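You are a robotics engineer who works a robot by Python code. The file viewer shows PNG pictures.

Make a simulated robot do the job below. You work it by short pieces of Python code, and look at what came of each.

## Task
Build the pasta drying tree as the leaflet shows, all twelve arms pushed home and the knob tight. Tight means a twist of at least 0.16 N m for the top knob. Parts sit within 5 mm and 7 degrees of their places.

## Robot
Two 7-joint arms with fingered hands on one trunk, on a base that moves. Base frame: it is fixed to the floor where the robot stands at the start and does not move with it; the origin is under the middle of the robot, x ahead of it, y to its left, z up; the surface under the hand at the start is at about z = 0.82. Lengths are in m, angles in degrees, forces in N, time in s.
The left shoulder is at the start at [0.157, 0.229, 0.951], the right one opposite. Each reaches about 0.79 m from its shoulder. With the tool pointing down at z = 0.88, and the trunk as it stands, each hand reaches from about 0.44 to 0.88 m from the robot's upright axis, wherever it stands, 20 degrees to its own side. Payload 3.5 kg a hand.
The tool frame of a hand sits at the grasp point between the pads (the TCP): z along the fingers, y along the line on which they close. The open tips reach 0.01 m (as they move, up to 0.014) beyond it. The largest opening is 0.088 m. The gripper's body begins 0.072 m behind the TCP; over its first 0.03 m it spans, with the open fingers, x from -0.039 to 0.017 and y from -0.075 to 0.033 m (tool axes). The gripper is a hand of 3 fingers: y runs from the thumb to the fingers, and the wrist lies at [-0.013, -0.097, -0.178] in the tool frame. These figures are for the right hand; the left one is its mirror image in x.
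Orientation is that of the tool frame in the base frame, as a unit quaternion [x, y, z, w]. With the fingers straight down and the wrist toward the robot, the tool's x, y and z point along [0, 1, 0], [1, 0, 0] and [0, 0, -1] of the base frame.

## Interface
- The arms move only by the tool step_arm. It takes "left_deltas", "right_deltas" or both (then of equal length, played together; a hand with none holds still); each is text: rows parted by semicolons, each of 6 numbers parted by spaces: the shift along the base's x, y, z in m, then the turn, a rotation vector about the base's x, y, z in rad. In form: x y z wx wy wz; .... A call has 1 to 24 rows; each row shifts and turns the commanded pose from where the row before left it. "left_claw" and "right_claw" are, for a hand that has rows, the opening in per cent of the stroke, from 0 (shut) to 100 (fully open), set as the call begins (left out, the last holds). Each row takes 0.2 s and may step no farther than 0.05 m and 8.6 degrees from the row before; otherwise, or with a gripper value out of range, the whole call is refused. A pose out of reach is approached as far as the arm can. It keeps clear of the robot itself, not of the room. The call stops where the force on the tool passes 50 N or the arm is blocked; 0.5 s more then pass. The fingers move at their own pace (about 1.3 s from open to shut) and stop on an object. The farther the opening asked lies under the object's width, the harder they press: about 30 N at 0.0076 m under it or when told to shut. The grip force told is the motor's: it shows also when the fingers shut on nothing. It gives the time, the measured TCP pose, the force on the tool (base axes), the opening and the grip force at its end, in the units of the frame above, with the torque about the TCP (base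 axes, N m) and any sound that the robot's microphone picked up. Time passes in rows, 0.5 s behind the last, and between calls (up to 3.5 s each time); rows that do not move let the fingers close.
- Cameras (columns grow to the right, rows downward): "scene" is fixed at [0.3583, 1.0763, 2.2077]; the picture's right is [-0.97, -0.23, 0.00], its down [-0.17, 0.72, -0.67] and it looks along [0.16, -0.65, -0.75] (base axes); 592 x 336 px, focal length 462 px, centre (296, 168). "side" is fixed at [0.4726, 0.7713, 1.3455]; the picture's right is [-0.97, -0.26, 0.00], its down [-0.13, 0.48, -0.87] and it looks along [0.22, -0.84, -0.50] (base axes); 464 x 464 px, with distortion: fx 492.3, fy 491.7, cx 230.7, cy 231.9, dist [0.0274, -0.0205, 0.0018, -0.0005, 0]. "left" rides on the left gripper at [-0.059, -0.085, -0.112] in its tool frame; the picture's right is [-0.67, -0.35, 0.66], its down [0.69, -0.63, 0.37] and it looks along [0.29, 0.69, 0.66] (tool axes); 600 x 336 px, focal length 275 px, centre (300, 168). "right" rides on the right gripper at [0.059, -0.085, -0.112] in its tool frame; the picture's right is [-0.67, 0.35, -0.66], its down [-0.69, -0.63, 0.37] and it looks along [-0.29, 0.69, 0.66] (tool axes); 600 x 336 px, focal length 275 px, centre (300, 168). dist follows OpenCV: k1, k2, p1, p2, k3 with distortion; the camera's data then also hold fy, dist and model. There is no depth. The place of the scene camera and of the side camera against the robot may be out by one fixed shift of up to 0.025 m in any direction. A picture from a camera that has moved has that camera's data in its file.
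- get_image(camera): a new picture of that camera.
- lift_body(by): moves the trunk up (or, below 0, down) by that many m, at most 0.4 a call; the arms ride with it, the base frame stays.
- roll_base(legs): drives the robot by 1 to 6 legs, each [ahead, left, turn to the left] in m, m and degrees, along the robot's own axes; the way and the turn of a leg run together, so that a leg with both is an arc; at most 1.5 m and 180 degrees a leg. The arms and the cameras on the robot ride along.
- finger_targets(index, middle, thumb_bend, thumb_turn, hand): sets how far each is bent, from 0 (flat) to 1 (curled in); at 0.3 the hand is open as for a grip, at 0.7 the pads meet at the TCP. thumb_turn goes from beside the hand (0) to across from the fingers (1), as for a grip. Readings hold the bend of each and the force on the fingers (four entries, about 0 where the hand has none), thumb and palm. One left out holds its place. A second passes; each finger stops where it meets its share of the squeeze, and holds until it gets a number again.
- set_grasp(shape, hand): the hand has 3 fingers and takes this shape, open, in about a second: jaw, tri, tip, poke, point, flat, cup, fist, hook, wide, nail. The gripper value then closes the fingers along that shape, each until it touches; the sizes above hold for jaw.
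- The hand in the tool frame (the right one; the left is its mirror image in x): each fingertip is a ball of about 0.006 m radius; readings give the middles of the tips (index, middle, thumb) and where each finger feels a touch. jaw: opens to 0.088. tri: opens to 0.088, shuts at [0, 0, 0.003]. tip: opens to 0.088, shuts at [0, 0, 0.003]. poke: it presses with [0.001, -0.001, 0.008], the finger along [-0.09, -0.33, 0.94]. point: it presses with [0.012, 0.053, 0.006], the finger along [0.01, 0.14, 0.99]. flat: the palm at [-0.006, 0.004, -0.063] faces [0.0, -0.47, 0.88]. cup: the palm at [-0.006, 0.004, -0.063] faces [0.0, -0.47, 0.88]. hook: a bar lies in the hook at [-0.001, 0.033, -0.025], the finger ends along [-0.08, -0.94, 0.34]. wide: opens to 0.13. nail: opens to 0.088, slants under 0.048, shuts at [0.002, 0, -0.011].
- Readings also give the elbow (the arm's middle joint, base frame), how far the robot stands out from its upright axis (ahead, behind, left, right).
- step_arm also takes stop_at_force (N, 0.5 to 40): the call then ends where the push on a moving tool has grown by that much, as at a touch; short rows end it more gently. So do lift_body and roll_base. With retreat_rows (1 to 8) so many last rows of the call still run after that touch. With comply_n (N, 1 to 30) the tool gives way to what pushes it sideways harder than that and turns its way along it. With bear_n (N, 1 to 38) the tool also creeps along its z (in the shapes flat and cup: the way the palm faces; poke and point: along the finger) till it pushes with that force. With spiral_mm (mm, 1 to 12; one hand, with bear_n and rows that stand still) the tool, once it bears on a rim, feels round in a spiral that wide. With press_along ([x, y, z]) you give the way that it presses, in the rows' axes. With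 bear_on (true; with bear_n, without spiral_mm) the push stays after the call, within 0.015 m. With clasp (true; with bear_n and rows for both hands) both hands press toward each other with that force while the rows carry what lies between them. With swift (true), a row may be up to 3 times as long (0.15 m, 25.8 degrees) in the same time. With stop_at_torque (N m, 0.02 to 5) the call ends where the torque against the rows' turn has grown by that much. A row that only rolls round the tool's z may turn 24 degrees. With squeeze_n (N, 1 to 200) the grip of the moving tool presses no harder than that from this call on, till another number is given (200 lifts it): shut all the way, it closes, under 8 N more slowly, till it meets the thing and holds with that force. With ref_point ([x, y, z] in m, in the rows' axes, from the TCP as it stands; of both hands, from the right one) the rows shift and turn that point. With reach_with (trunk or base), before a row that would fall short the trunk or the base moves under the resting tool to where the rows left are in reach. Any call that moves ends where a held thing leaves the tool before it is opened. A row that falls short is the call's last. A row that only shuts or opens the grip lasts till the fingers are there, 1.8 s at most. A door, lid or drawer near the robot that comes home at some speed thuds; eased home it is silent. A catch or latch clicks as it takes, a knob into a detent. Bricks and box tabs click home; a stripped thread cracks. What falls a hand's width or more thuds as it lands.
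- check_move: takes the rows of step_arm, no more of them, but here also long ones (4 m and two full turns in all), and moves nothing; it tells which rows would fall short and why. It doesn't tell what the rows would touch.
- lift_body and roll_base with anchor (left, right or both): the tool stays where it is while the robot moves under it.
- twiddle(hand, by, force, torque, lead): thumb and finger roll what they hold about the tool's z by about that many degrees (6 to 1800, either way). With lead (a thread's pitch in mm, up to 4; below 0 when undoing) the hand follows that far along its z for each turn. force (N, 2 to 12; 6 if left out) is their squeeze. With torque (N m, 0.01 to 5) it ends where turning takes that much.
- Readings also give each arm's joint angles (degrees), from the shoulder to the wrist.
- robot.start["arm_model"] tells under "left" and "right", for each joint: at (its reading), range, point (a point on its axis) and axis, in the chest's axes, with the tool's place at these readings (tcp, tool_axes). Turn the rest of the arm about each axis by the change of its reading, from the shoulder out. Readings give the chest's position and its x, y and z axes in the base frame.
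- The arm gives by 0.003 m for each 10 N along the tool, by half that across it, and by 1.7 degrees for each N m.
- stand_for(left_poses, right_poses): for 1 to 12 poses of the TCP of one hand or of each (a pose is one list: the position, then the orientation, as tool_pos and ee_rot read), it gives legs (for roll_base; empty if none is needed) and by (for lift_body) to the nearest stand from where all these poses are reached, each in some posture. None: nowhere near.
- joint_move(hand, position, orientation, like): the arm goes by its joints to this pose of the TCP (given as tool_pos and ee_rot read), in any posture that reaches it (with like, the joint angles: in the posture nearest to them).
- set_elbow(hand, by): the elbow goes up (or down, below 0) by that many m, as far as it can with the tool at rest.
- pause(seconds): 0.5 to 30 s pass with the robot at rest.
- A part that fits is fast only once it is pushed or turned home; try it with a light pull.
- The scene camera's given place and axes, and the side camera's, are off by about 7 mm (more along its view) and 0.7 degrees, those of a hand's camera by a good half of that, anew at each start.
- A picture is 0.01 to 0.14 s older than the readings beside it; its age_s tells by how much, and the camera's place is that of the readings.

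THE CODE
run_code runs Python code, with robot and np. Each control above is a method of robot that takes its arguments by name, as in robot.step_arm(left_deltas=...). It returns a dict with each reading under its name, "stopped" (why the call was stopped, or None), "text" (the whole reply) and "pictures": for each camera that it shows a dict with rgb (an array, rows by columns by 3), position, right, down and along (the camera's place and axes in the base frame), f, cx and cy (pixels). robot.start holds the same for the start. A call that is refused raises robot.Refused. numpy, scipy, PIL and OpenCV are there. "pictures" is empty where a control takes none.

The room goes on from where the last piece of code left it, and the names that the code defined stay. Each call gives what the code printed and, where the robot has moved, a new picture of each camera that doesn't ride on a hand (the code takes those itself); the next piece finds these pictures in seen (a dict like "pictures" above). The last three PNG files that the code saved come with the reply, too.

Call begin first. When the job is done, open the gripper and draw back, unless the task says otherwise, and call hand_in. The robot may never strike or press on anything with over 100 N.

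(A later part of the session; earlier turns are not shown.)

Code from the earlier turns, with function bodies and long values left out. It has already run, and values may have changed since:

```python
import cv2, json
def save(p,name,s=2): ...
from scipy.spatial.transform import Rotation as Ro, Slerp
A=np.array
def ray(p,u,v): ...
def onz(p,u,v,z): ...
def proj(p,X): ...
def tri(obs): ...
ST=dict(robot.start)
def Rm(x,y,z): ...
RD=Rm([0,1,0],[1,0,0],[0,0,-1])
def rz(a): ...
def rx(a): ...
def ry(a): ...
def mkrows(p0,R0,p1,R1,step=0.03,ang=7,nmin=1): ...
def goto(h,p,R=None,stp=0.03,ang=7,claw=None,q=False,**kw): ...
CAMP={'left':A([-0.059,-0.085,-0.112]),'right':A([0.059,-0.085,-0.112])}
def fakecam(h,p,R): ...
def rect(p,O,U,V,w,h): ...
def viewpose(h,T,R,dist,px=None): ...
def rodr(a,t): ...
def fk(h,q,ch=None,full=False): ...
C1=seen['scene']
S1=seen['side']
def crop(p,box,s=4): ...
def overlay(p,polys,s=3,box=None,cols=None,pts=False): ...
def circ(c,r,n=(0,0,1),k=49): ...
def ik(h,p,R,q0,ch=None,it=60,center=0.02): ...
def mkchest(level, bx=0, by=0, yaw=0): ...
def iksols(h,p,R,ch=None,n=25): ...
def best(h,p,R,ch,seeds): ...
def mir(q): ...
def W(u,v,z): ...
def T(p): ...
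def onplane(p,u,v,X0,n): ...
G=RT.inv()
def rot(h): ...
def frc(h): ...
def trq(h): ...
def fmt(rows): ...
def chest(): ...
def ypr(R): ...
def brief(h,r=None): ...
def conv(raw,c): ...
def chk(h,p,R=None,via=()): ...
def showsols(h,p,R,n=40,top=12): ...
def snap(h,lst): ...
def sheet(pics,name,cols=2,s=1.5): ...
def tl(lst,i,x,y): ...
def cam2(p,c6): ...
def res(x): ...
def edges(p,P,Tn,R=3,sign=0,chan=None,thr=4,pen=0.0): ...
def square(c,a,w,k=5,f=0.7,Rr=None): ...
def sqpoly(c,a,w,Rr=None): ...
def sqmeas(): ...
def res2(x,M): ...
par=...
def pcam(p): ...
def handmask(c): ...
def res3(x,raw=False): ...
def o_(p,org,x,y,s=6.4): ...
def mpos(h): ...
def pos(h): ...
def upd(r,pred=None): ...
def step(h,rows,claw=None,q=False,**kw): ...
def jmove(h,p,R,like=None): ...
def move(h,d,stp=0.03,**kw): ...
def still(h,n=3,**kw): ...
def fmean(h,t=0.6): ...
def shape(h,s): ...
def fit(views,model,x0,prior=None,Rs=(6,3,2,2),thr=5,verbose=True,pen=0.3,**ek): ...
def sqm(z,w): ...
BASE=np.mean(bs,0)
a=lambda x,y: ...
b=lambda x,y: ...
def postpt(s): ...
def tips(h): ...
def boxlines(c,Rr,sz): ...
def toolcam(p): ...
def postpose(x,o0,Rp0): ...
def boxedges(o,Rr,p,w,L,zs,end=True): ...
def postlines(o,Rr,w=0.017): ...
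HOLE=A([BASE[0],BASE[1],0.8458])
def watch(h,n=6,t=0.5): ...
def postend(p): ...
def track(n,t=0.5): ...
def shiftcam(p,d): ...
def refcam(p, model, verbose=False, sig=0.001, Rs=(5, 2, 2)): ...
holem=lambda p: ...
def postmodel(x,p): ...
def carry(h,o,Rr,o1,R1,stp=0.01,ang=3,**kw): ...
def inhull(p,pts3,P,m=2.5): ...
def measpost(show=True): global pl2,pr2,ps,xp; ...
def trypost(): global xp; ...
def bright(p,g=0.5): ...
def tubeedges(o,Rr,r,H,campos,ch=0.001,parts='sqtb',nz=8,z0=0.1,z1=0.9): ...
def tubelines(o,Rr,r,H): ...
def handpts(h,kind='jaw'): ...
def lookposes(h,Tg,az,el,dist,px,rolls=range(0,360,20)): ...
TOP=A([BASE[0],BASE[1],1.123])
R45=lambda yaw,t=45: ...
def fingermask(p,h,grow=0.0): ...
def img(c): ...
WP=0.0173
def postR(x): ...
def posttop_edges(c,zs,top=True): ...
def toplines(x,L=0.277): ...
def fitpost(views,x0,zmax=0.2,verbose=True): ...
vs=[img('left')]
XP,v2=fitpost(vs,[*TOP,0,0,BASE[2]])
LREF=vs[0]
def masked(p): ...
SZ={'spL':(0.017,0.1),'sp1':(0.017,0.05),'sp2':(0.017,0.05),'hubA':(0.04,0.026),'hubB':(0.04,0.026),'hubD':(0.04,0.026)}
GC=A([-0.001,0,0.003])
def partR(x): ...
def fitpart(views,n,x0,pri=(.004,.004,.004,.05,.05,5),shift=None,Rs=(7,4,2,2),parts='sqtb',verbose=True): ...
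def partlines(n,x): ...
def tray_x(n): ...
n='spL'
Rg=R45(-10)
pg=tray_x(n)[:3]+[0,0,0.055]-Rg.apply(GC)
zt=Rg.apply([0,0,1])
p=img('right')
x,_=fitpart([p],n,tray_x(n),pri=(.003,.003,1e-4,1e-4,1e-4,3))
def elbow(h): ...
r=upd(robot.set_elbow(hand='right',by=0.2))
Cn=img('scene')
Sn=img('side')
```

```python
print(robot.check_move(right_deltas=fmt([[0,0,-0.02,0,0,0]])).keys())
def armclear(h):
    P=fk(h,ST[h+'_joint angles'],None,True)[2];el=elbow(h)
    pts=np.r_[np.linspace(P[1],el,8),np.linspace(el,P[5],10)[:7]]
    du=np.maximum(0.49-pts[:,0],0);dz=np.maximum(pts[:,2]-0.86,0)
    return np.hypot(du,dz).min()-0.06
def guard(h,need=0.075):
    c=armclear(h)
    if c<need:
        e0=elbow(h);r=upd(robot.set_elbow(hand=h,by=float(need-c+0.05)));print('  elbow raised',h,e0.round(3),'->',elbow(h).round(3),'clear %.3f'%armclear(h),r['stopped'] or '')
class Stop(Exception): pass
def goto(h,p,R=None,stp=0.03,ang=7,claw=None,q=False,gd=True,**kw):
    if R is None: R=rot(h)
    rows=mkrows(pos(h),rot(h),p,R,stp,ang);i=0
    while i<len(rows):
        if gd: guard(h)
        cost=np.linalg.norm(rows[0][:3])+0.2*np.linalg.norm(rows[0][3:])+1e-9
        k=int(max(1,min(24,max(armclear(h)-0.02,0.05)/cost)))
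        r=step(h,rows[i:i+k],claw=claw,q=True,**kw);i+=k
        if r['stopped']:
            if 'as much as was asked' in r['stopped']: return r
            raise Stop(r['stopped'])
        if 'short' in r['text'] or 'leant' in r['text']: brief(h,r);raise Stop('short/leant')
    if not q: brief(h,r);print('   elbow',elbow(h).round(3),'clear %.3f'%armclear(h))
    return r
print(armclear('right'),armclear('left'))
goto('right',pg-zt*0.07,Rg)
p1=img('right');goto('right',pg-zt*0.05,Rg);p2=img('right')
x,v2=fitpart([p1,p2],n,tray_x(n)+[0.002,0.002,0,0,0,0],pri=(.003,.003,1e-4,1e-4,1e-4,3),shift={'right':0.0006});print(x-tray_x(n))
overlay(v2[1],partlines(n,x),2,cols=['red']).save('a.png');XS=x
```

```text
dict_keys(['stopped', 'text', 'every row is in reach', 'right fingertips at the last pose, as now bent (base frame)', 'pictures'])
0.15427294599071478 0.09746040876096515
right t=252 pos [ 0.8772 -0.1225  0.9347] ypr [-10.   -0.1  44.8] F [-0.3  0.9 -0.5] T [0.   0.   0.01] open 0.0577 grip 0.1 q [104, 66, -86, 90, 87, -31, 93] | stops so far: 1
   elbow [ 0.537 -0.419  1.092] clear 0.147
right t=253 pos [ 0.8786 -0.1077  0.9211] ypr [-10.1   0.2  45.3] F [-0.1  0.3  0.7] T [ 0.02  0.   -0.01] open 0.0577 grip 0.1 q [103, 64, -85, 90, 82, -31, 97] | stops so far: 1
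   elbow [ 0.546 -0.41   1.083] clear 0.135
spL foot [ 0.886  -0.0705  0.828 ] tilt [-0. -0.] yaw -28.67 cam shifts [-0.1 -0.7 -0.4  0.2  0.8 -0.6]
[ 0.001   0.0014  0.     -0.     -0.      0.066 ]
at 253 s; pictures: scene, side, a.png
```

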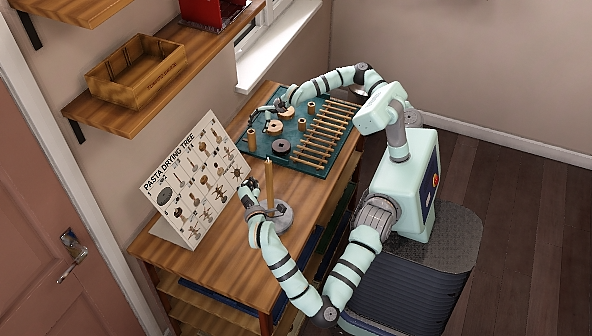

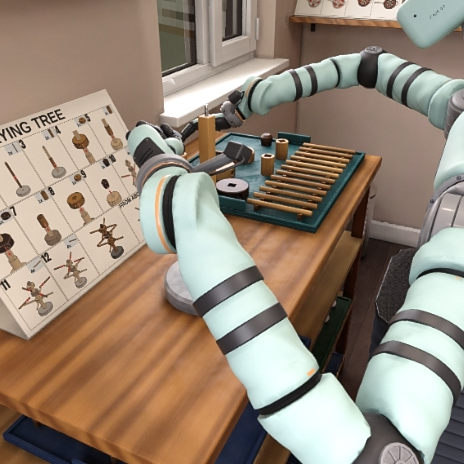

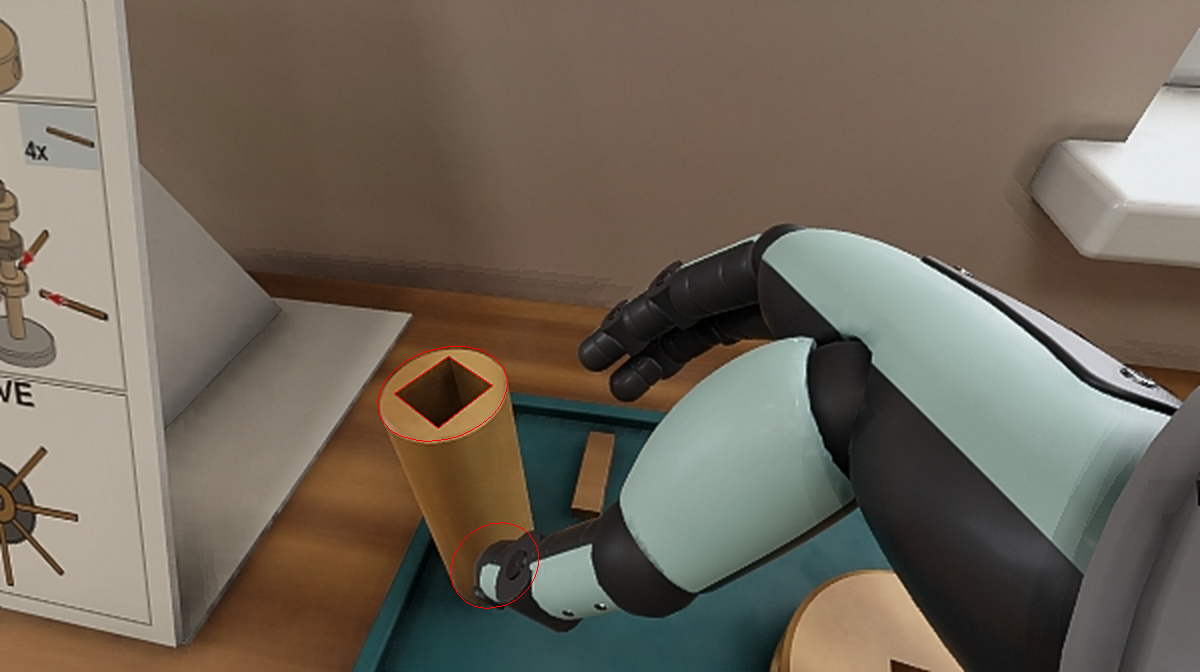

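```python
pg=XS[:3]+[0,0,0.055]-Rg.apply(GC)
goto('right',pg,Rg,stp=0.008,stop_at_force=4)
still('right',2,claw=46,q=True)
still('right',1,claw=0,squeeze_n=6,q=True);still('right',3,claw=0,squeeze_n=12)
def fing(h): print('  tips',ST[h+'_fingertips'],'F',[ST[h+'_finger forces'][k] for k in(0,1,4,5)],'touch',ST.get(h+'_touch'))
fing('right')
p=img('right');x,_=fitpart([p],n,XS,pri=(.003,.003,1e-3,.1,.1,10))
overlay(p,partlines(n,x),2,cols=['red']).save('a.png')
```

```text
right t=256 pos [ 0.8863 -0.0724  0.8854] ypr [-10.    0.1  44.8] F [ 0.1 -0.7 -0.4] T [-0.03 -0.03 -0.01] open 0.0577 grip 0.1 q [100, 57, -86, 86, 71, -30, 105] | stops so far: 1
   elbow [ 0.562 -0.383  1.067] clear 0.106
right t=259 pos [ 0.8871 -0.0731  0.885 ] ypr [-10.    0.1  44.8] F [0.1 0.6 0.9] T [-0.03 -0.01 -0.04] open 0.0257 grip 11.4 q [100, 57, -86, 86, 71, -30, 105] | stops so far: 1
  tips [[0.0062, 0.0198, 0.0035], [-0.009, 0.0179, 0.0039], [0.0001, -0.0203, 0.0035]] F [7.1, 3.8, 11.2, 0.1] touch [[0.0053, 0.0162, 0.0024], [-0.0082, 0.0151, 0.005], [0.0003, -0.0165, 0.0022]]
spL foot [ 0.887  -0.0704  0.8281] tilt [0.08 0.7 ] yaw -29.95 cam shifts [-0. -0. -0.]
at 259 s; pictures: scene, side, a.png
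```

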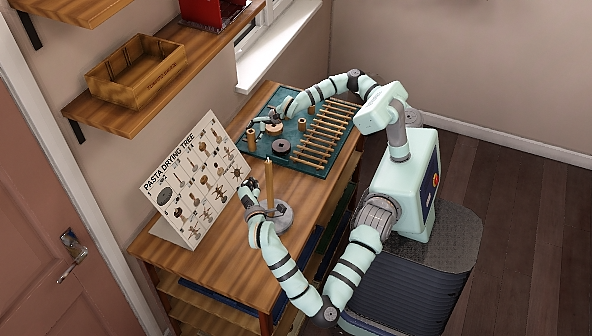

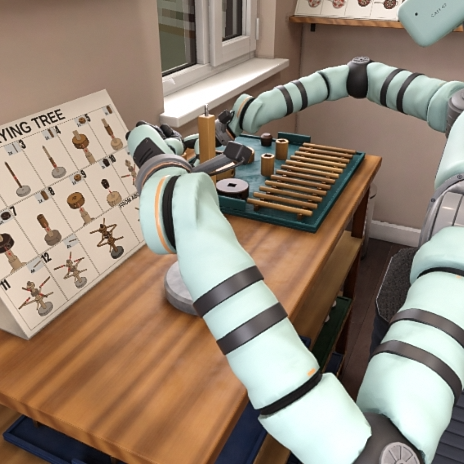

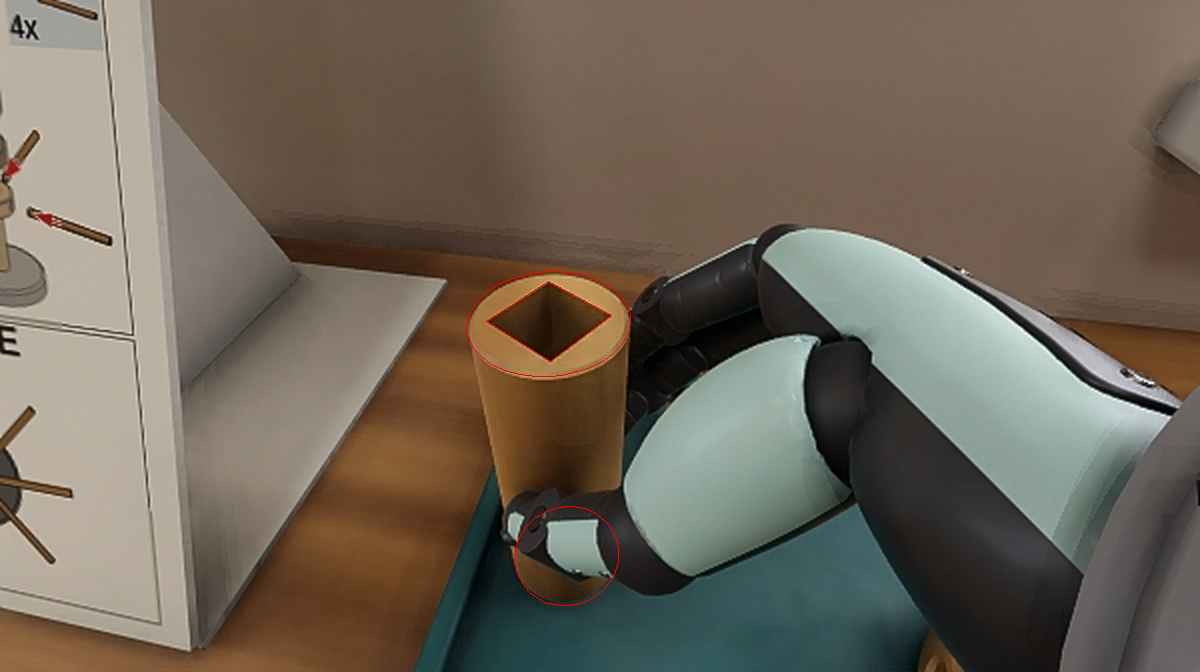

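```python
def x2pose(x): return A(x[:3]),partR(x)
def pose2x(o,Rr):
    z=Rr.apply([0,0,1]);ax=np.cross([0,0,1],z);s=np.linalg.norm(ax);rv=ax/s*np.arctan2(s,z[2]) if s>1e-9 else np.zeros(3)
    return np.r_[o,rv[:2],(Ro.from_rotvec(rv).inv()*Rr).as_rotvec(degrees=True)[2]]
def sethold(h,x):
    global HELD;o,Rr=x2pose(x);HELD=(rot(h).inv().apply(o-pos(h)),rot(h).inv()*Rr)
def heldx(h): return pose2x(pos(h)+rot(h).apply(HELD[0]),rot(h)*HELD[1])
def handfor(o,Rr): R=Rr*HELD[1].inv();return A(o)-R.apply(HELD[0]),R
def wrap90(a): return (a+45)%90-45
sethold('right',x)
goto('right',pos('right')+[0,0,0.05],stp=0.01,q=True);fing('right')
p=img('right');x,_=fitpart([p],n,heldx('right'),pri=(.003,.003,.003,.1,.1,10));sethold('right',x)
YT=x[5]+wrap90(XP[5]-x[5]);print(YT)
pt,Rt=handfor(XP[:3]+[0,0,0.028],rz(YT));print(pt,ypr(Rt))
path=[((0.80,-0.08,1.03),Rg),((0.68,0.05,pt[2]),Rt),(pt,Rt)]
c=chk('right',*path[-1],path[:-1]);print(c)
for p_,R_ in path: goto('right',p_,R_,stp=0.02,ang=5)
def measpart(n,show=True):
    global XH,VV
    pl=img('left');pl['position']=LREF['position'];pl['mask']=fingermask(pl,'right');pr=img('right')
    x0=heldx('right');r,H=SZ[n]
    # the right camera is referred to the post seen below the part
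    hullpts=np.concatenate(partlines(n,x0)[:2])
    P,Tn=posttop_edges(postR(XP).inv().apply(pr['position']-XP[:3]),np.linspace(0.01,0.27,40),top=False);P=XP[:3]+postR(XP).apply(P);Tn=postR(XP).apply(Tn)
    vis=~inhull(pr,hullpts,P,5)
    pr=refcam(pr,lambda p:(P,Tn,vis),verbose=False,sig=0.001,Rs=(4,2,2)) if USEPOST else pr
    XH,VV=fitpart([pl,pr],n,x0,pri=(.004,.004,.004,.1,.1,10),Rs=(10,5,2,2),verbose=False)
    sethold('right',XH)
    print('foot-top mm',((XH[:3]-XP[:3])*1000).round(2),'tilt',np.degrees(XH[3:5]-XP[3:5]).round(2),'yaw err %.2f'%wrap90(XH[5]-XP[5]))
    if show:
        sheet([overlay(VV[0],partlines(n,XH)+toplines(XP),4,(340,0,560,230),cols=['red']),overlay(VV[1],partlines(n,XH)+toplines(XP),4,(170,106,390,336),cols=['red'])],'a.png',2,1)
USEPOST=False
upd(robot.pause(seconds=0.5));measpart(n)
```

```text
tips [[0.0062, 0.0198, 0.0035], [-0.009, 0.0179, 0.0039], [0.0001, -0.0203, 0.0035]] F [7.3, 3.7, 11.1, 0.1] touch [[0.0049, 0.0163, 0.0023], [-0.0076, 0.0152, 0.0049], [0.0, -0.0175, 0.0035]]
spL foot [ 0.8873 -0.0677  0.8785] tilt [ 2.06 -0.05] yaw -29.35 cam shifts [-0. -0. -0.]
-5.4222617302785885
[0.6572 0.2148 1.2108] [14.  -0.3 42.7]
every row is in reach
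right t=263 pos [ 0.7986 -0.0809  1.03  ] ypr [-10.   -0.   44.7] F [-0.2  0.3  0.3] T [0.   0.05 0.01] open 0.0266 grip 12.2 q [118, 73, -84, 108, 88, -47, 113] | stops so far: 1
   elbow [ 0.506 -0.43   1.15 ] clear 0.190
right t=267 pos [0.6814 0.0513 1.2105] ypr [14.  -0.3 43.5] F [ 0.1  0.6 -0.4] T [-0.03 -0.01  0.  ] open 0.0251 grip 8.3 q [138, 59, -72, 93, 128, -66, 95] | stops so far: 1
   elbow [ 0.519 -0.349  1.226] clear 0.206
right t=269 pos [0.6574 0.2147 1.2101] ypr [14.  -0.2 42.6] F [0.1 0.4 0.2] T [-0.01 -0.03 -0.03] open 0.0239 grip 8.4 q [147, 32, -76, 74, 122, -63, 103] | stops so far: 1
   elbow [ 0.524 -0.205  1.251] clear 0.210
foot-top mm [ 0.08  3.49 26.98] tilt [4.04 0.3 ] yaw err -2.80
at 270 s; pictures: scene, side, a.png
```

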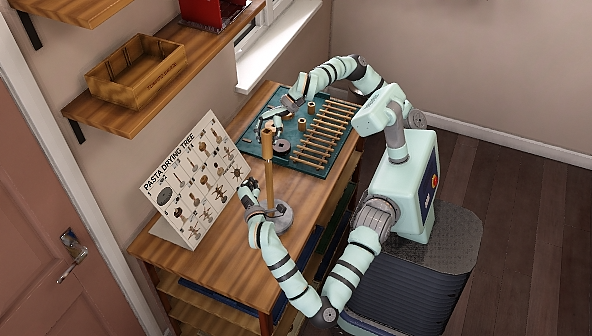

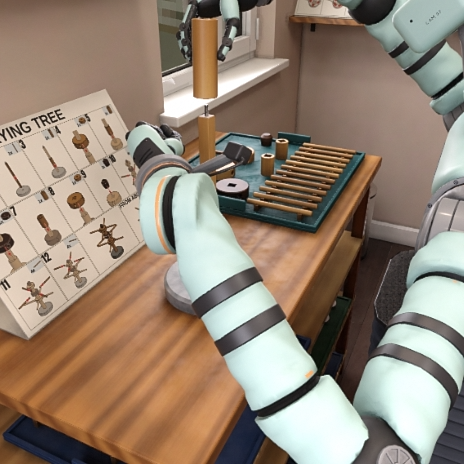

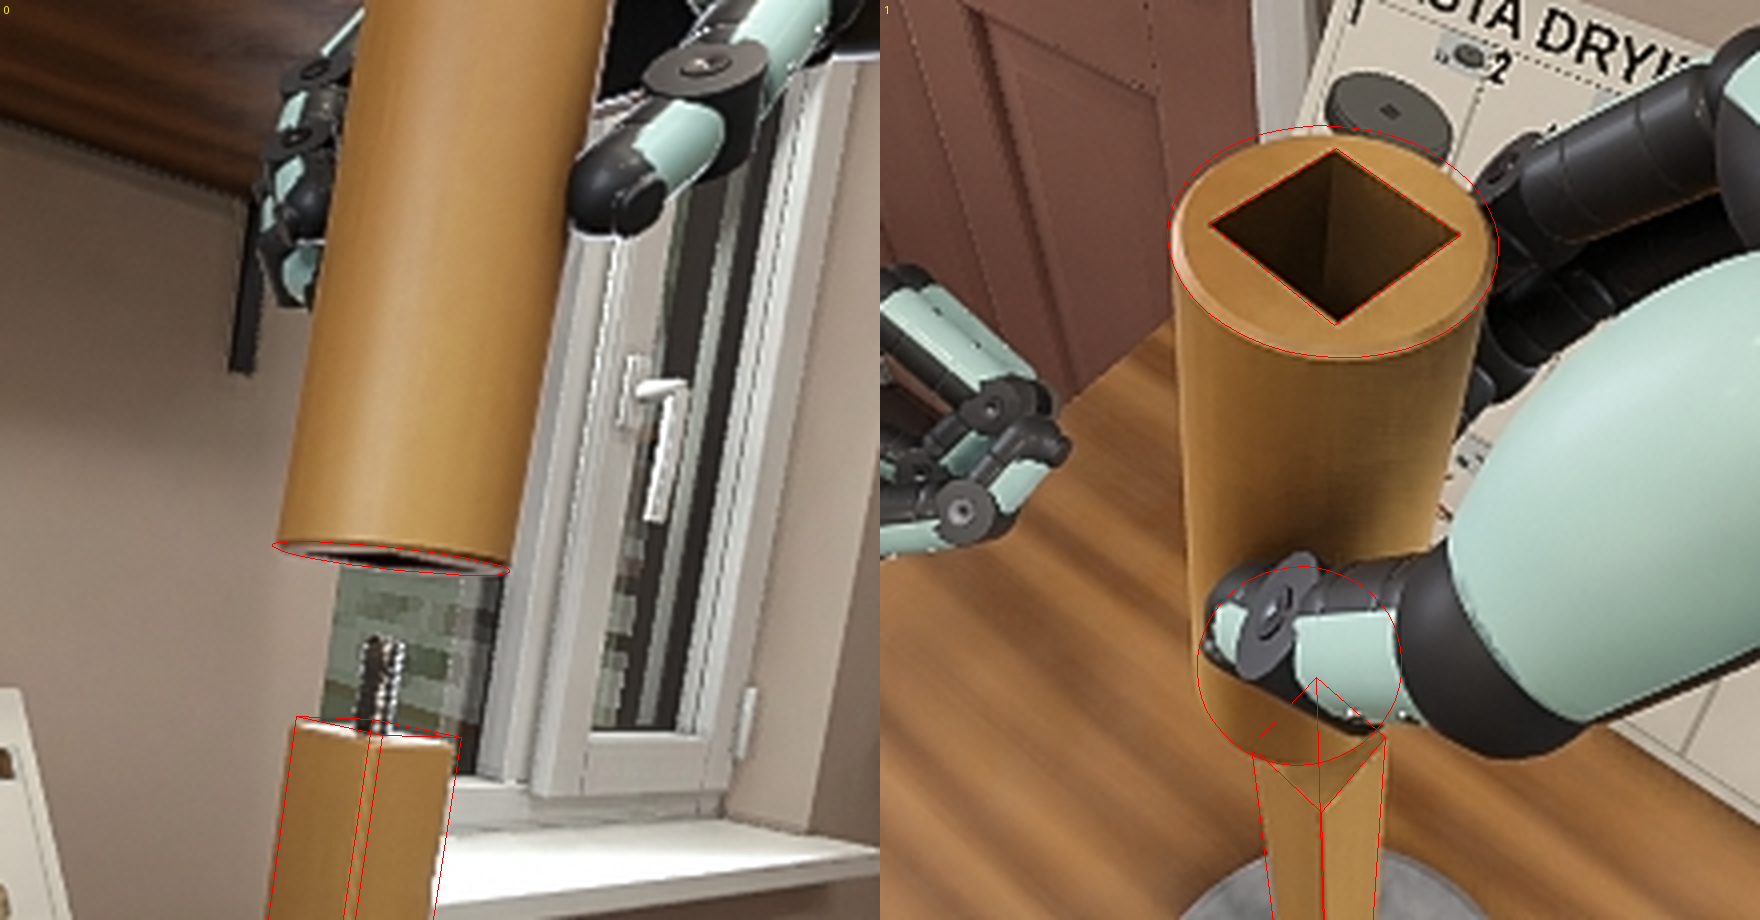

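```python
def alignto(dz,stp=0.005):
    Rt_=Ro.from_rotvec([XP[3],XP[4],0])*rz(XH[5]-wrap90(XH[5]-XP[5]))
    o,Rr=x2pose(XH)
    tgt=XP[:3]+Rt_.apply([0,0,dz]);dR=Rt_*Rr.inv();p0=pos('right')
    mid=tgt+Rt_.apply([0,0,max(0,(o-tgt)[2])]);p1=mid+dR.apply(p0-o)
    rows=mkrows(p0,RD,p1,dR*RD,stp,2)
    if np.linalg.norm(tgt-mid)>2e-4: rows+=mkrows(mid,RD,tgt,RD,stp)
    return rows
fing('right')
measpart(n,False)
step('right',alignto(0.006),stop_at_force=3)
USEPOST=True
measpart(n);fing('right')
```

```text
tips [[0.0047, 0.0189, 0.004], [-0.0092, 0.0188, 0.0037], [0.0001, -0.0215, 0.0036]] F [6.0, 2.7, 8.2, 0.0] touch [[0.0037, 0.0164, 0.0029], [-0.007, 0.0153, 0.0053], [0.0, -0.0168, 0.0043]]
foot-top mm [ 0.09  3.26 26.66] tilt [3.72 0.47] yaw err -1.88
right t=273 pos [0.6564 0.2146 1.1904] ypr [15.9 -0.  38.6] F [ 0.1  0.3 -0.4] T [-0.03  0.    0.02] open 0.0241 grip 8.6 q [146, 31, -76, 75, 122, -65, 101] | stops so far: 1
foot-top mm [-2.03  0.72  7.5 ] tilt [0.54 0.08] yaw err 0.16
  tips [[0.0047, 0.0189, 0.004], [-0.0092, 0.0188, 0.0037], [0.0001, -0.0215, 0.0036]] F [5.9, 2.8, 8.2, 0.1] touch [[0.0052, 0.0167, 0.0032], [-0.0072, 0.0157, 0.0042], [-0.0001, -0.0171, 0.0043]]
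at 273 s; pictures: scene, side, a.png
```

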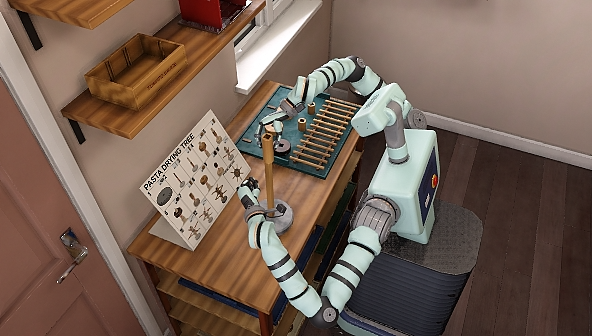

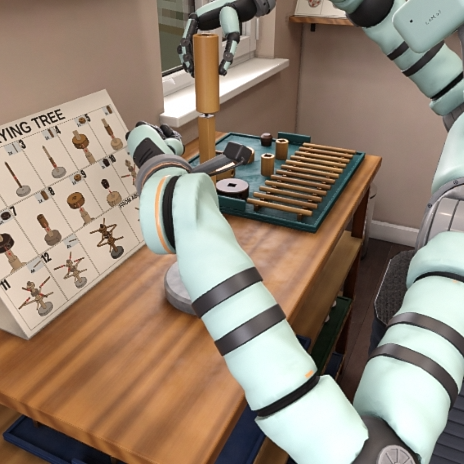

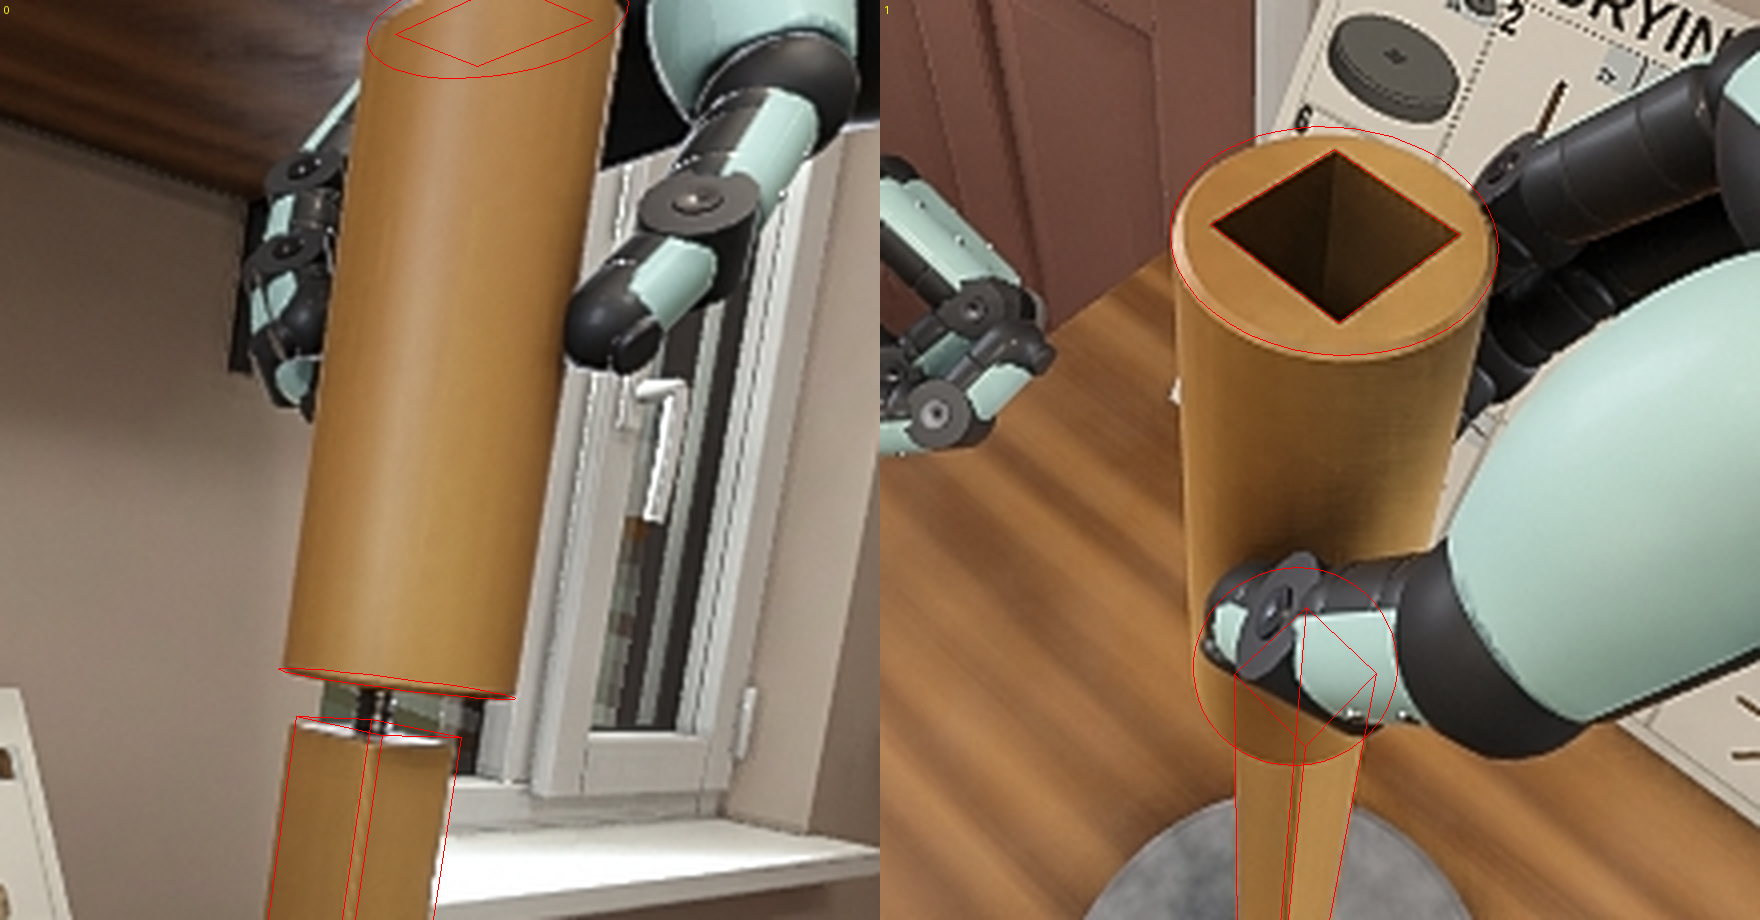

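```python
def postref(p,n,x0,top):
    hullpts=np.concatenate(partlines(n,x0)[:2])
    P,Tn=posttop_edges(postR(XP).inv().apply(p['position']-XP[:3]),np.linspace(0.003,ZVIS,30) if p['cam']!='left' else np.linspace(0.003,min(ZVIS,0.07),14),top=top);P=XP[:3]+postR(XP).apply(P);Tn=postR(XP).apply(Tn)
    vis=~inhull(p,hullpts,P,3)
    return refcam(p,lambda p:(P,Tn,vis),verbose=False,sig=0.001,Rs=(5,2,2))
ZVIS=0.27
def measpart(n,show=True):
    global XH,VV
    pl=img('left');pl['position']=LREF['position'];pl['mask']=fingermask(pl,'right');pr=img('right')
    x0=heldx('right')
    pl2=postref(pl,n,x0,True);pr2=postref(pr,n,x0,False)
    XH,VV=fitpart([pl2,pr2],n,x0,pri=(.004,.004,.004,.1,.1,10),Rs=(10,5,2,2),shift={'right':0.0002},verbose=False)
    sethold('right',XH)
    print('foot-top mm',((XH[:3]-XP[:3])*1000).round(2),'tilt',np.degrees(XH[3:5]-XP[3:5]).round(2),'yaw err %.2f'%wrap90(XH[5]-XP[5]),'ref shifts',((pl2['position']-pl['position'])*1e3).round(1),((pr2['position']-pr['position'])*1e3).round(1))
    if show:
        sheet([overlay(VV[0],partlines(n,XH)+toplines(XP),4,(340,0,560,230),cols=['red']),overlay(VV[1],partlines(n,XH)+toplines(XP),4,(150,106,400,336),cols=['red'])],'a.png',2,1)
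def enter(n,depth=0.008,F=3):
    rows=alignto(0.003,0.003)+[np.zeros(6)]+[np.r_[0,0,-0.001,0,0,0]]*int((depth+0.003)/0.001)
    return step('right',rows,stop_at_force=F)
measpart(n,False)
step('right',alignto(0.005),stop_at_force=3)
measpart(n,False)
r=enter(n)
measpart(n)
```

```text
foot-top mm [-1.63 -1.26  7.74] tilt [0.26 0.19] yaw err -0.08 ref shifts [-0.5 -0.5  0. ] [-1.1  0.1 -0. ]
right t=274 pos [0.6576 0.2164 1.1877] ypr [15.9 -0.  38.6] F [ 0.  -0.1 -0.7] T [-0.03  0.01  0.03] open 0.0241 grip 8.9 q [146, 30, -76, 75, 122, -65, 101] | stops so far: 1
foot-top mm [-0.15  1.24  5.32] tilt [0.2  0.28] yaw err -0.11 ref shifts [-0.6 -0.4  0.1] [-0.6  0.6  0. ]
right t=277 pos [0.6573 0.2149 1.1746] ypr [16.   0.1 38.2] F [ 0.   0.4 -0.1] T [ 0.06 -0.03  0.04] open 0.0241 grip 8.1 q [145, 31, -77, 77, 120, -64, 102] | stops so far: 1
foot-top mm [ 0.29 -0.3  -8.54] tilt [0.12 0.31] yaw err -0.32 ref shifts [ 0.6 -0.7 -0. ] [ 0.4 -0.8 -0. ]
at 277 s; pictures: scene, side, a.png
```

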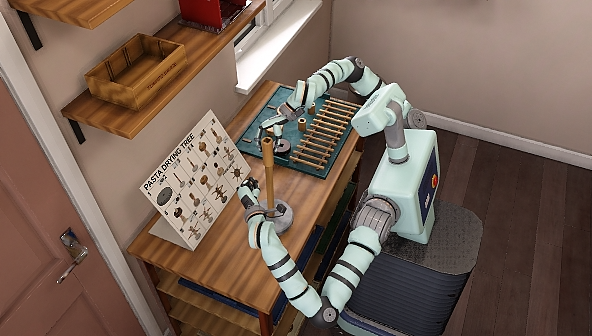

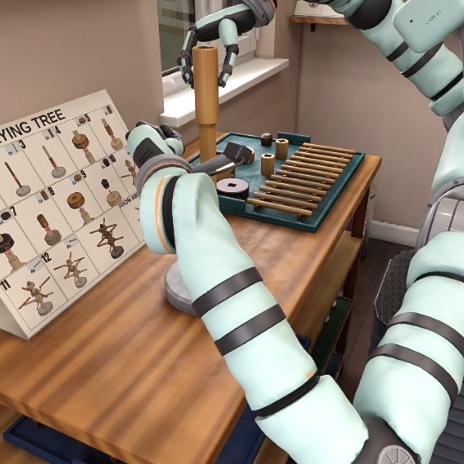

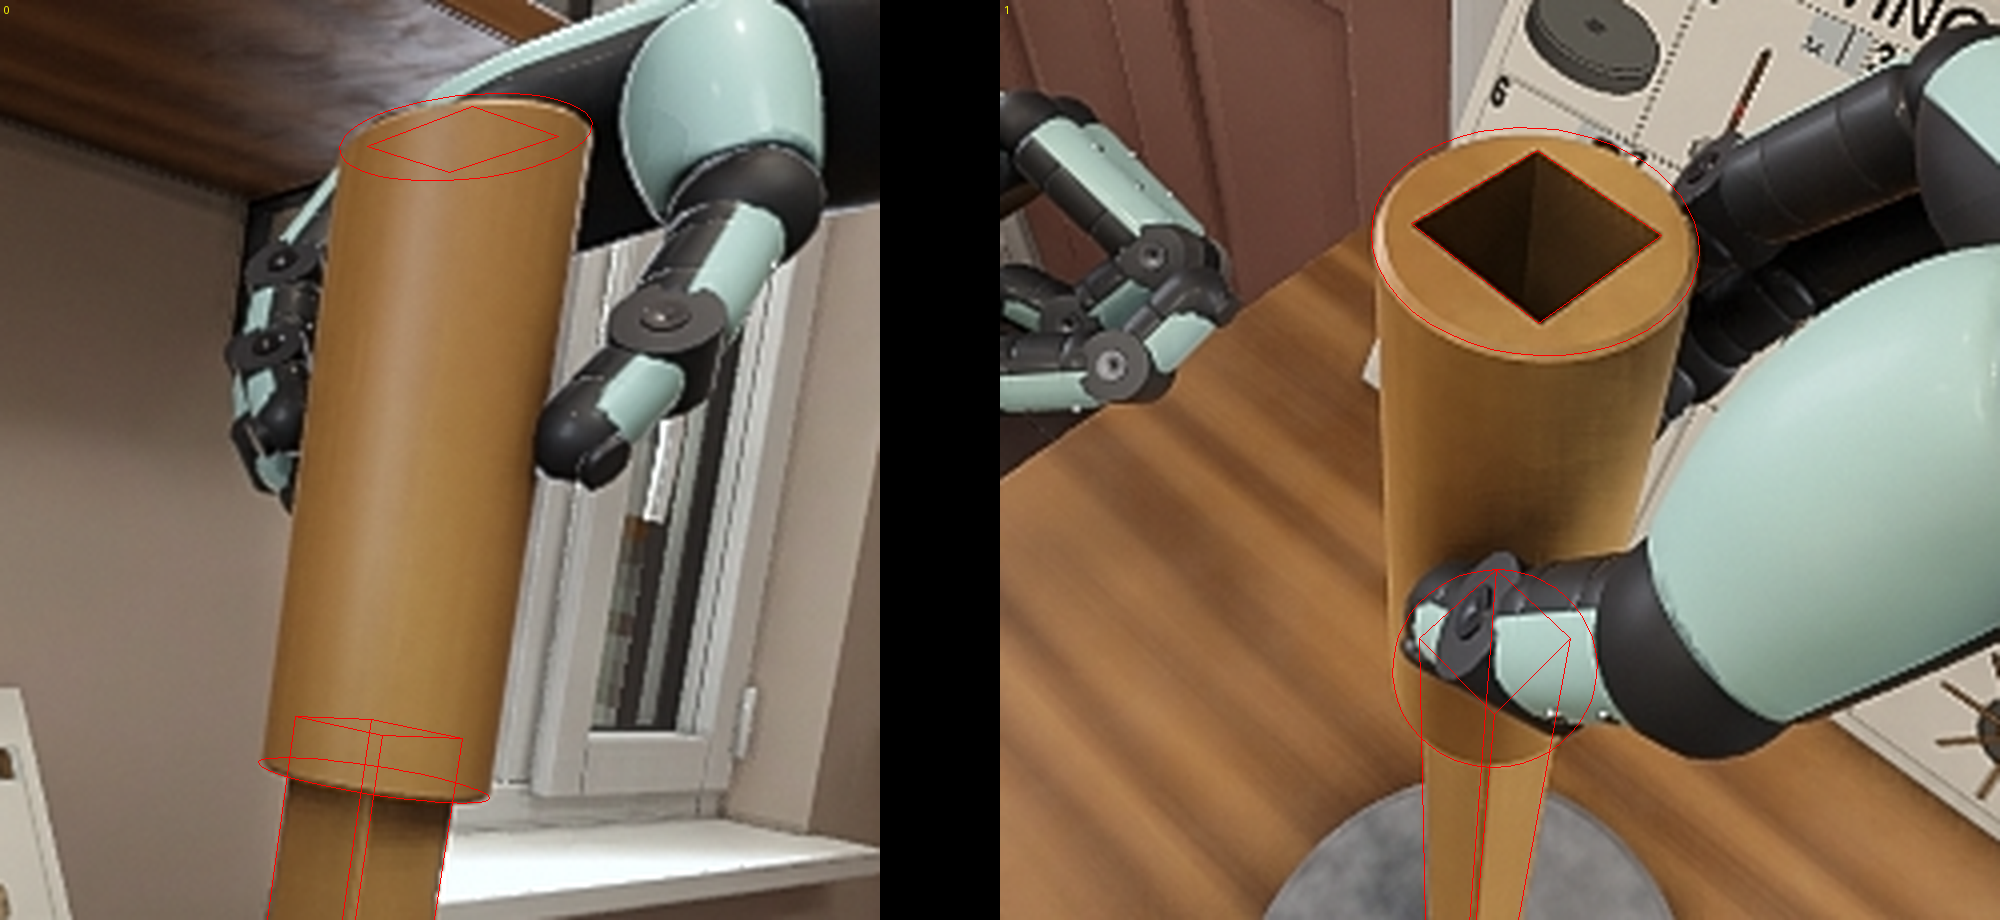

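```python
def slide(n,zrest):
    x=heldx('right');ax=HOLE-XP[:3];ax=ax/abs(ax[2])*0.5+A([0,0,-0.5])
    d=x[2]-zrest
    r=goto('right',pos('right')+ax*(d-0.006),stp=0.005,stop_at_force=5)
    if r['stopped']: return False
    r=goto('right',pos('right')+ax*0.012,stp=0.001,stop_at_force=3)
    print('rest z',heldx('right')[2],'expected',zrest);return True
ok=slide(n,0.8458);fing('right')
save(img('right'),'a.png')
```

```text
right t=289 pos [0.6576 0.2147 0.909 ] ypr [15.9  0.  38.1] F [1.2 0.1 0. ] T [-0.02 -0.04  0.  ] open 0.0242 grip 9.0 q [122, 26, -92, 100, 65, -46, 136] | stops so far: 1
   elbow [ 0.589 -0.201  1.131] clear 0.154
right t=291 pos [0.6576 0.215  0.9029] ypr [15.8  0.  38.1] F [-0.8  0.4 -0.3] T [-0.01 -0.01  0.  ] open 0.0268 grip 9.7 q [121, 26, -92, 100, 64, -46, 136] STOPPED: stopped in row 9 (right hand): the force on the tool changed by as much as was asked; the commanded pose now lies on the row's line, as far along as the tool got | stops so far: 1
rest z 0.845617715798758 expected 0.8458
  tips [[0.0056, 0.0184, 0.0035], [-0.009, 0.0178, 0.0036], [0.0001, -0.0212, 0.0017]] F [7.3, 2.8, 10.0, 0.0] touch [[0.0052, 0.0165, 0.0034], [-0.0079, 0.0149, 0.0048], [0.0001, -0.0166, 0.0037]]
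at 291 s; pictures: scene, side, a.png
```

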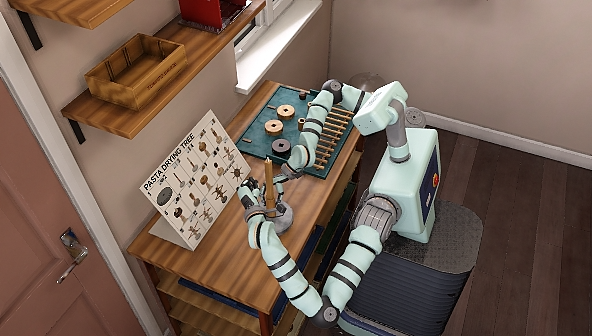

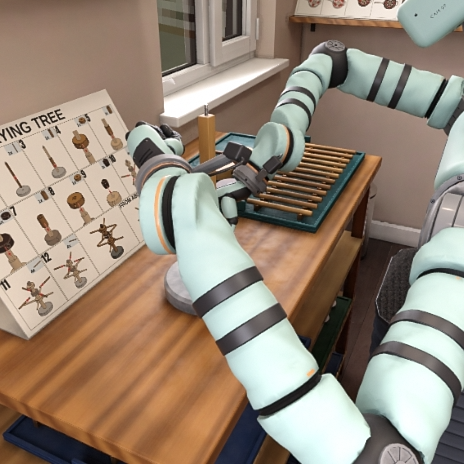

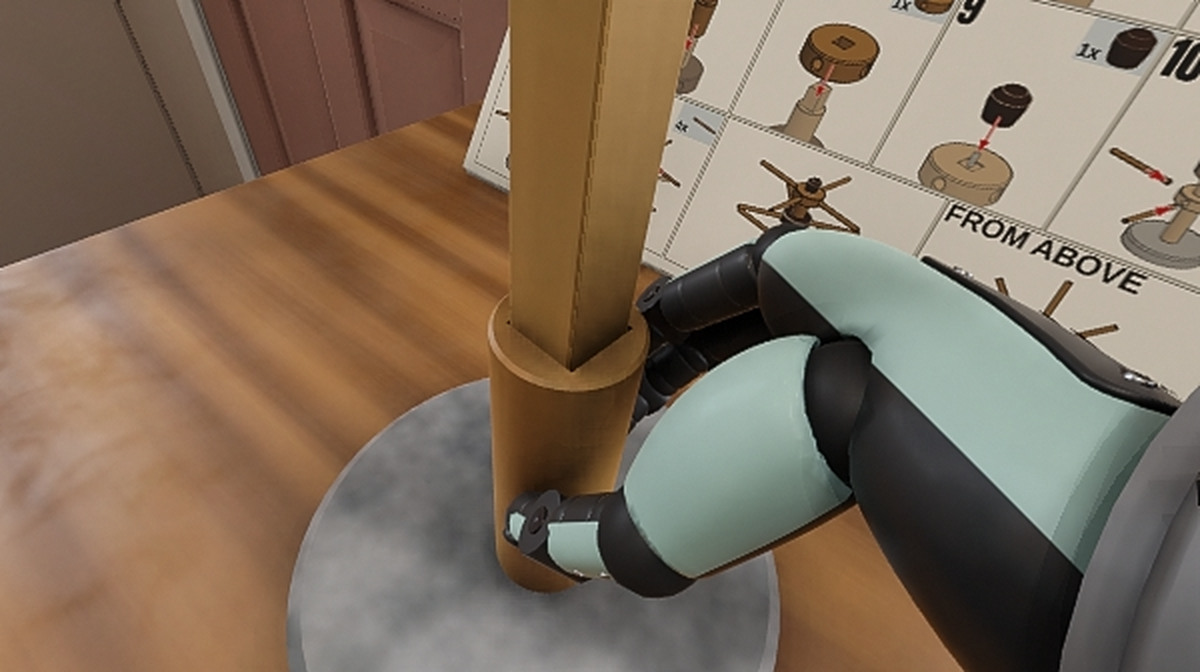

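```python
def release(h,claw,back=0.07):
    still(h,3,claw=claw,q=True);zt=rot(h).apply([0,0,1]);d=-zt.copy();d[2]*=0.5;d/=np.linalg.norm(d)
    goto(h,pos(h)+d*back,stp=0.012,stop_at_force=5,q=True)
def approach(n,yaw,gz,claw,tilt=45):
    global XS,Rg,pg
    Rg=R45(yaw,tilt);XS=tray_x(n)+[0.001,0.0015,0,0,0,0];pg=XS[:3]+[0,0,gz]-Rg.apply(GC);zt=Rg.apply([0,0,1]);up=-zt*0.5+[0,0,0.6]
    c=chk('right',pg,Rg,[(pg+up*0.12,Rg)]);print(c)
    goto('right',pg+up*0.12,Rg,claw=claw,q=True);p0=img('right');goto('right',pg+up*0.07,Rg,q=True);p1=img('right');goto('right',pg+up*0.045,Rg);p2=img('right')
    XS,v2=fitpart([p0,p1,p2],n,XS,pri=(.003,.003,1e-4,1e-4,1e-4,3),shift={'right':0.0006});print(XS-tray_x(n))
    pg=XS[:3]+[0,0,gz]-Rg.apply(GC)
    overlay(v2[2],partlines(n,XS),2,cols=['red']).save('a.png')
release('right',70,0.09)
goto('right',(0.72,-0.05,1.0),R45(20))
n='hubA';approach(n,25,0.0145,100)
```

```text
right t=301 pos [ 0.7193 -0.0498  0.9996] ypr [19.8 -0.1 45. ] F [-0.2 -0.  -0.3] T [-0.01 -0.02  0.01] open 0.0624 grip 0.1 q [113, 75, -85, 111, 120, -33, 59] | stops so far: 1
   elbow [ 0.5   -0.444  1.141] clear 0.192
every row is in reach
  elbow raised right [ 0.546 -0.408  0.992] -> [ 0.546 -0.415  1.036] clear 0.114 
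right t=306 pos [ 0.8637 -0.2286  0.8874] ypr [24.8 -0.2 45.3] F [-0.4 -0.4  0. ] T [ 0.01  0.02 -0.02] open 0.0857 grip 0.1 q [84, 59, -61, 52, 158, -73, 7] | stops so far: 1
   elbow [ 0.541 -0.415  1.014] clear 0.088
hubA foot [ 0.8582 -0.211   0.8279] tilt [-0.  0.] yaw -7.56 cam shifts [ 0.5  0.2  2.2 -0.6 -0.5  1.4 -0.1  0.1  0.5]
[ 0.0027  0.003  -0.0001 -0.      0.      0.1872]
at 306 s; pictures: scene, side, a.png
```

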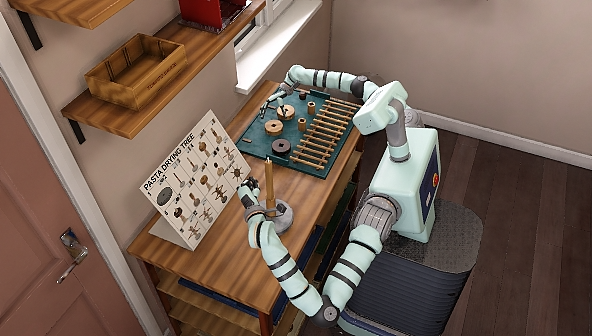

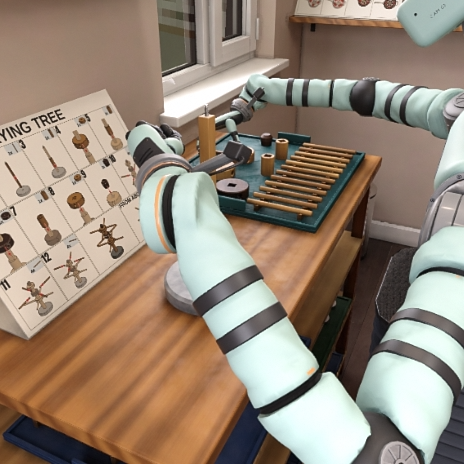

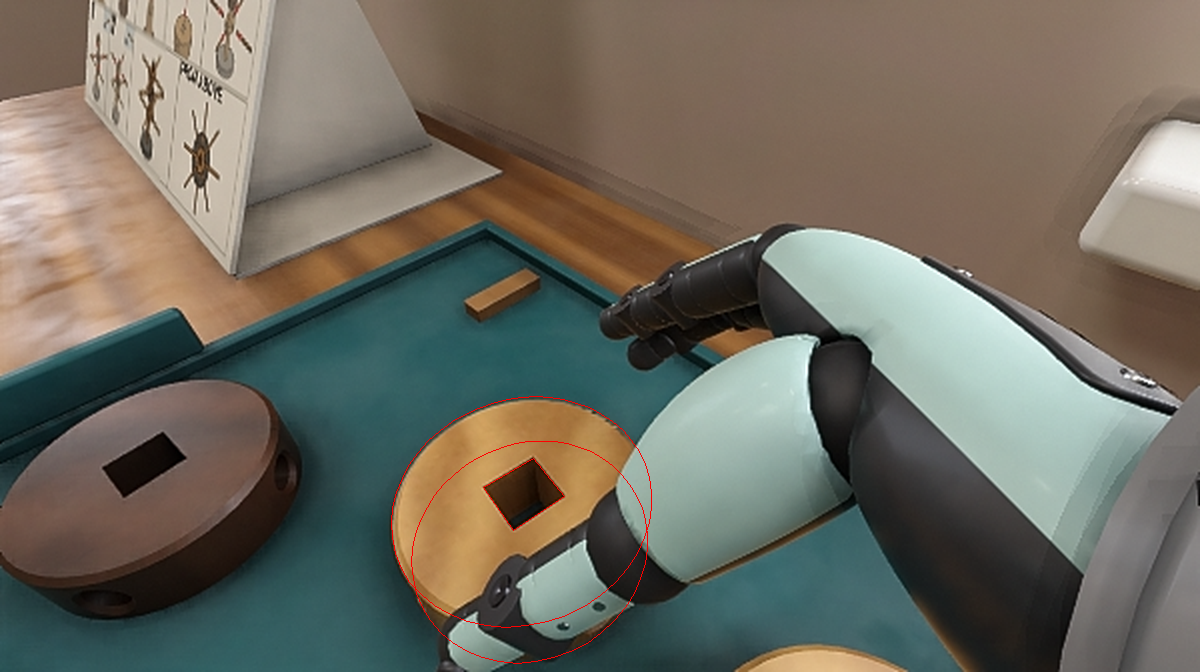

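```python
def grasp(n,pre,sq=12,lift=0.04):
    c=chk('right',pg,Rg);print(c)
    r=goto('right',pg,Rg,stp=0.006,stop_at_force=3)
    if r['stopped'] and np.linalg.norm(pos('right')-pg)>0.003: fing('right');raise Stop('touched on the way')
    if pre is not None: still('right',2,claw=pre,q=True)
    still('right',1,claw=0,squeeze_n=6,q=True);still('right',3,claw=0,squeeze_n=sq);fing('right')
    p=img('right');x,_=fitpart([p],n,XS,pri=(.003,.003,1e-3,.1,.1,10));sethold('right',x)
    goto('right',pos('right')+[0,0,lift],stp=0.008,q=True);upd(robot.pause(seconds=1));fing('right')
    p=img('right');x,_=fitpart([p],n,heldx('right'),pri=(.002,.002,.002,.1,.1,10));sethold('right',x)
    overlay(p,partlines(n,x),2,cols=['red']).save('a.png')
still('right',2,claw=100)
grasp(n,None,lift=0.02)
```

```text
right t=307 pos [ 0.8638 -0.2287  0.8869] ypr [24.8 -0.  45.2] F [-0.  -0.9  0.2] T [-0.02  0.02  0.  ] open 0.0857 grip 0.0 q [84, 59, -61, 52, 158, -74, 7] | stops so far: 1
every row is in reach
right t=309 pos [ 0.8592 -0.2118  0.8462] ypr [25.2  0.  45.2] F [-0.  -0.3 -0.3] T [-0.01 -0.01  0.01] open 0.0857 grip 0.0 q [76, 54, -46, 53, 144, -75, 10] | stops so far: 1
   elbow [ 0.542 -0.407  0.974] clear 0.050
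right t=310 pos [ 0.8597 -0.2113  0.8473] ypr [25.3  0.1 45.3] F [ 0.6 -0.3  1.7] T [-0.02  0.08 -0.01] open 0.0752 grip 11.7 q [76, 54, -46, 53, 144, -75, 11] | stops so far: 1
  tips [[0.0055, 0.0409, 0.0038], [-0.0094, 0.0418, 0.0027], [0.0014, -0.0471, 0.0012]] F [8.1, 4.6, 13.5, 0.0] touch [[0.0051, 0.0367, 0.0019], [-0.0088, 0.0376, 0.0029], [0.0, -0.0416, -0.0069]]
hubA foot [ 0.8583 -0.2118  0.827 ] tilt [-1.09 -0.53] yaw -7.60 cam shifts [-0.  0.  0.]
  elbow raised right [ 0.541 -0.406  0.973] -> [ 0.54  -0.412  0.999] clear 0.057 
  tips [[0.0054, 0.0411, 0.0045], [-0.0096, 0.0405, 0.0033], [0.0007, -0.047, 0.0023]] F [8.1, 4.4, 12.2, 0.0] touch [[0.0048, 0.0371, 0.0021], [-0.0088, 0.0377, 0.004], [0.0005, -0.0417, -0.0059]]
hubA foot [ 0.8585 -0.2103  0.8478] tilt [-0.78 -0.79] yaw -7.92 cam shifts [ 0. -0. -0.]
at 313 s; pictures: scene, side, a.png
```

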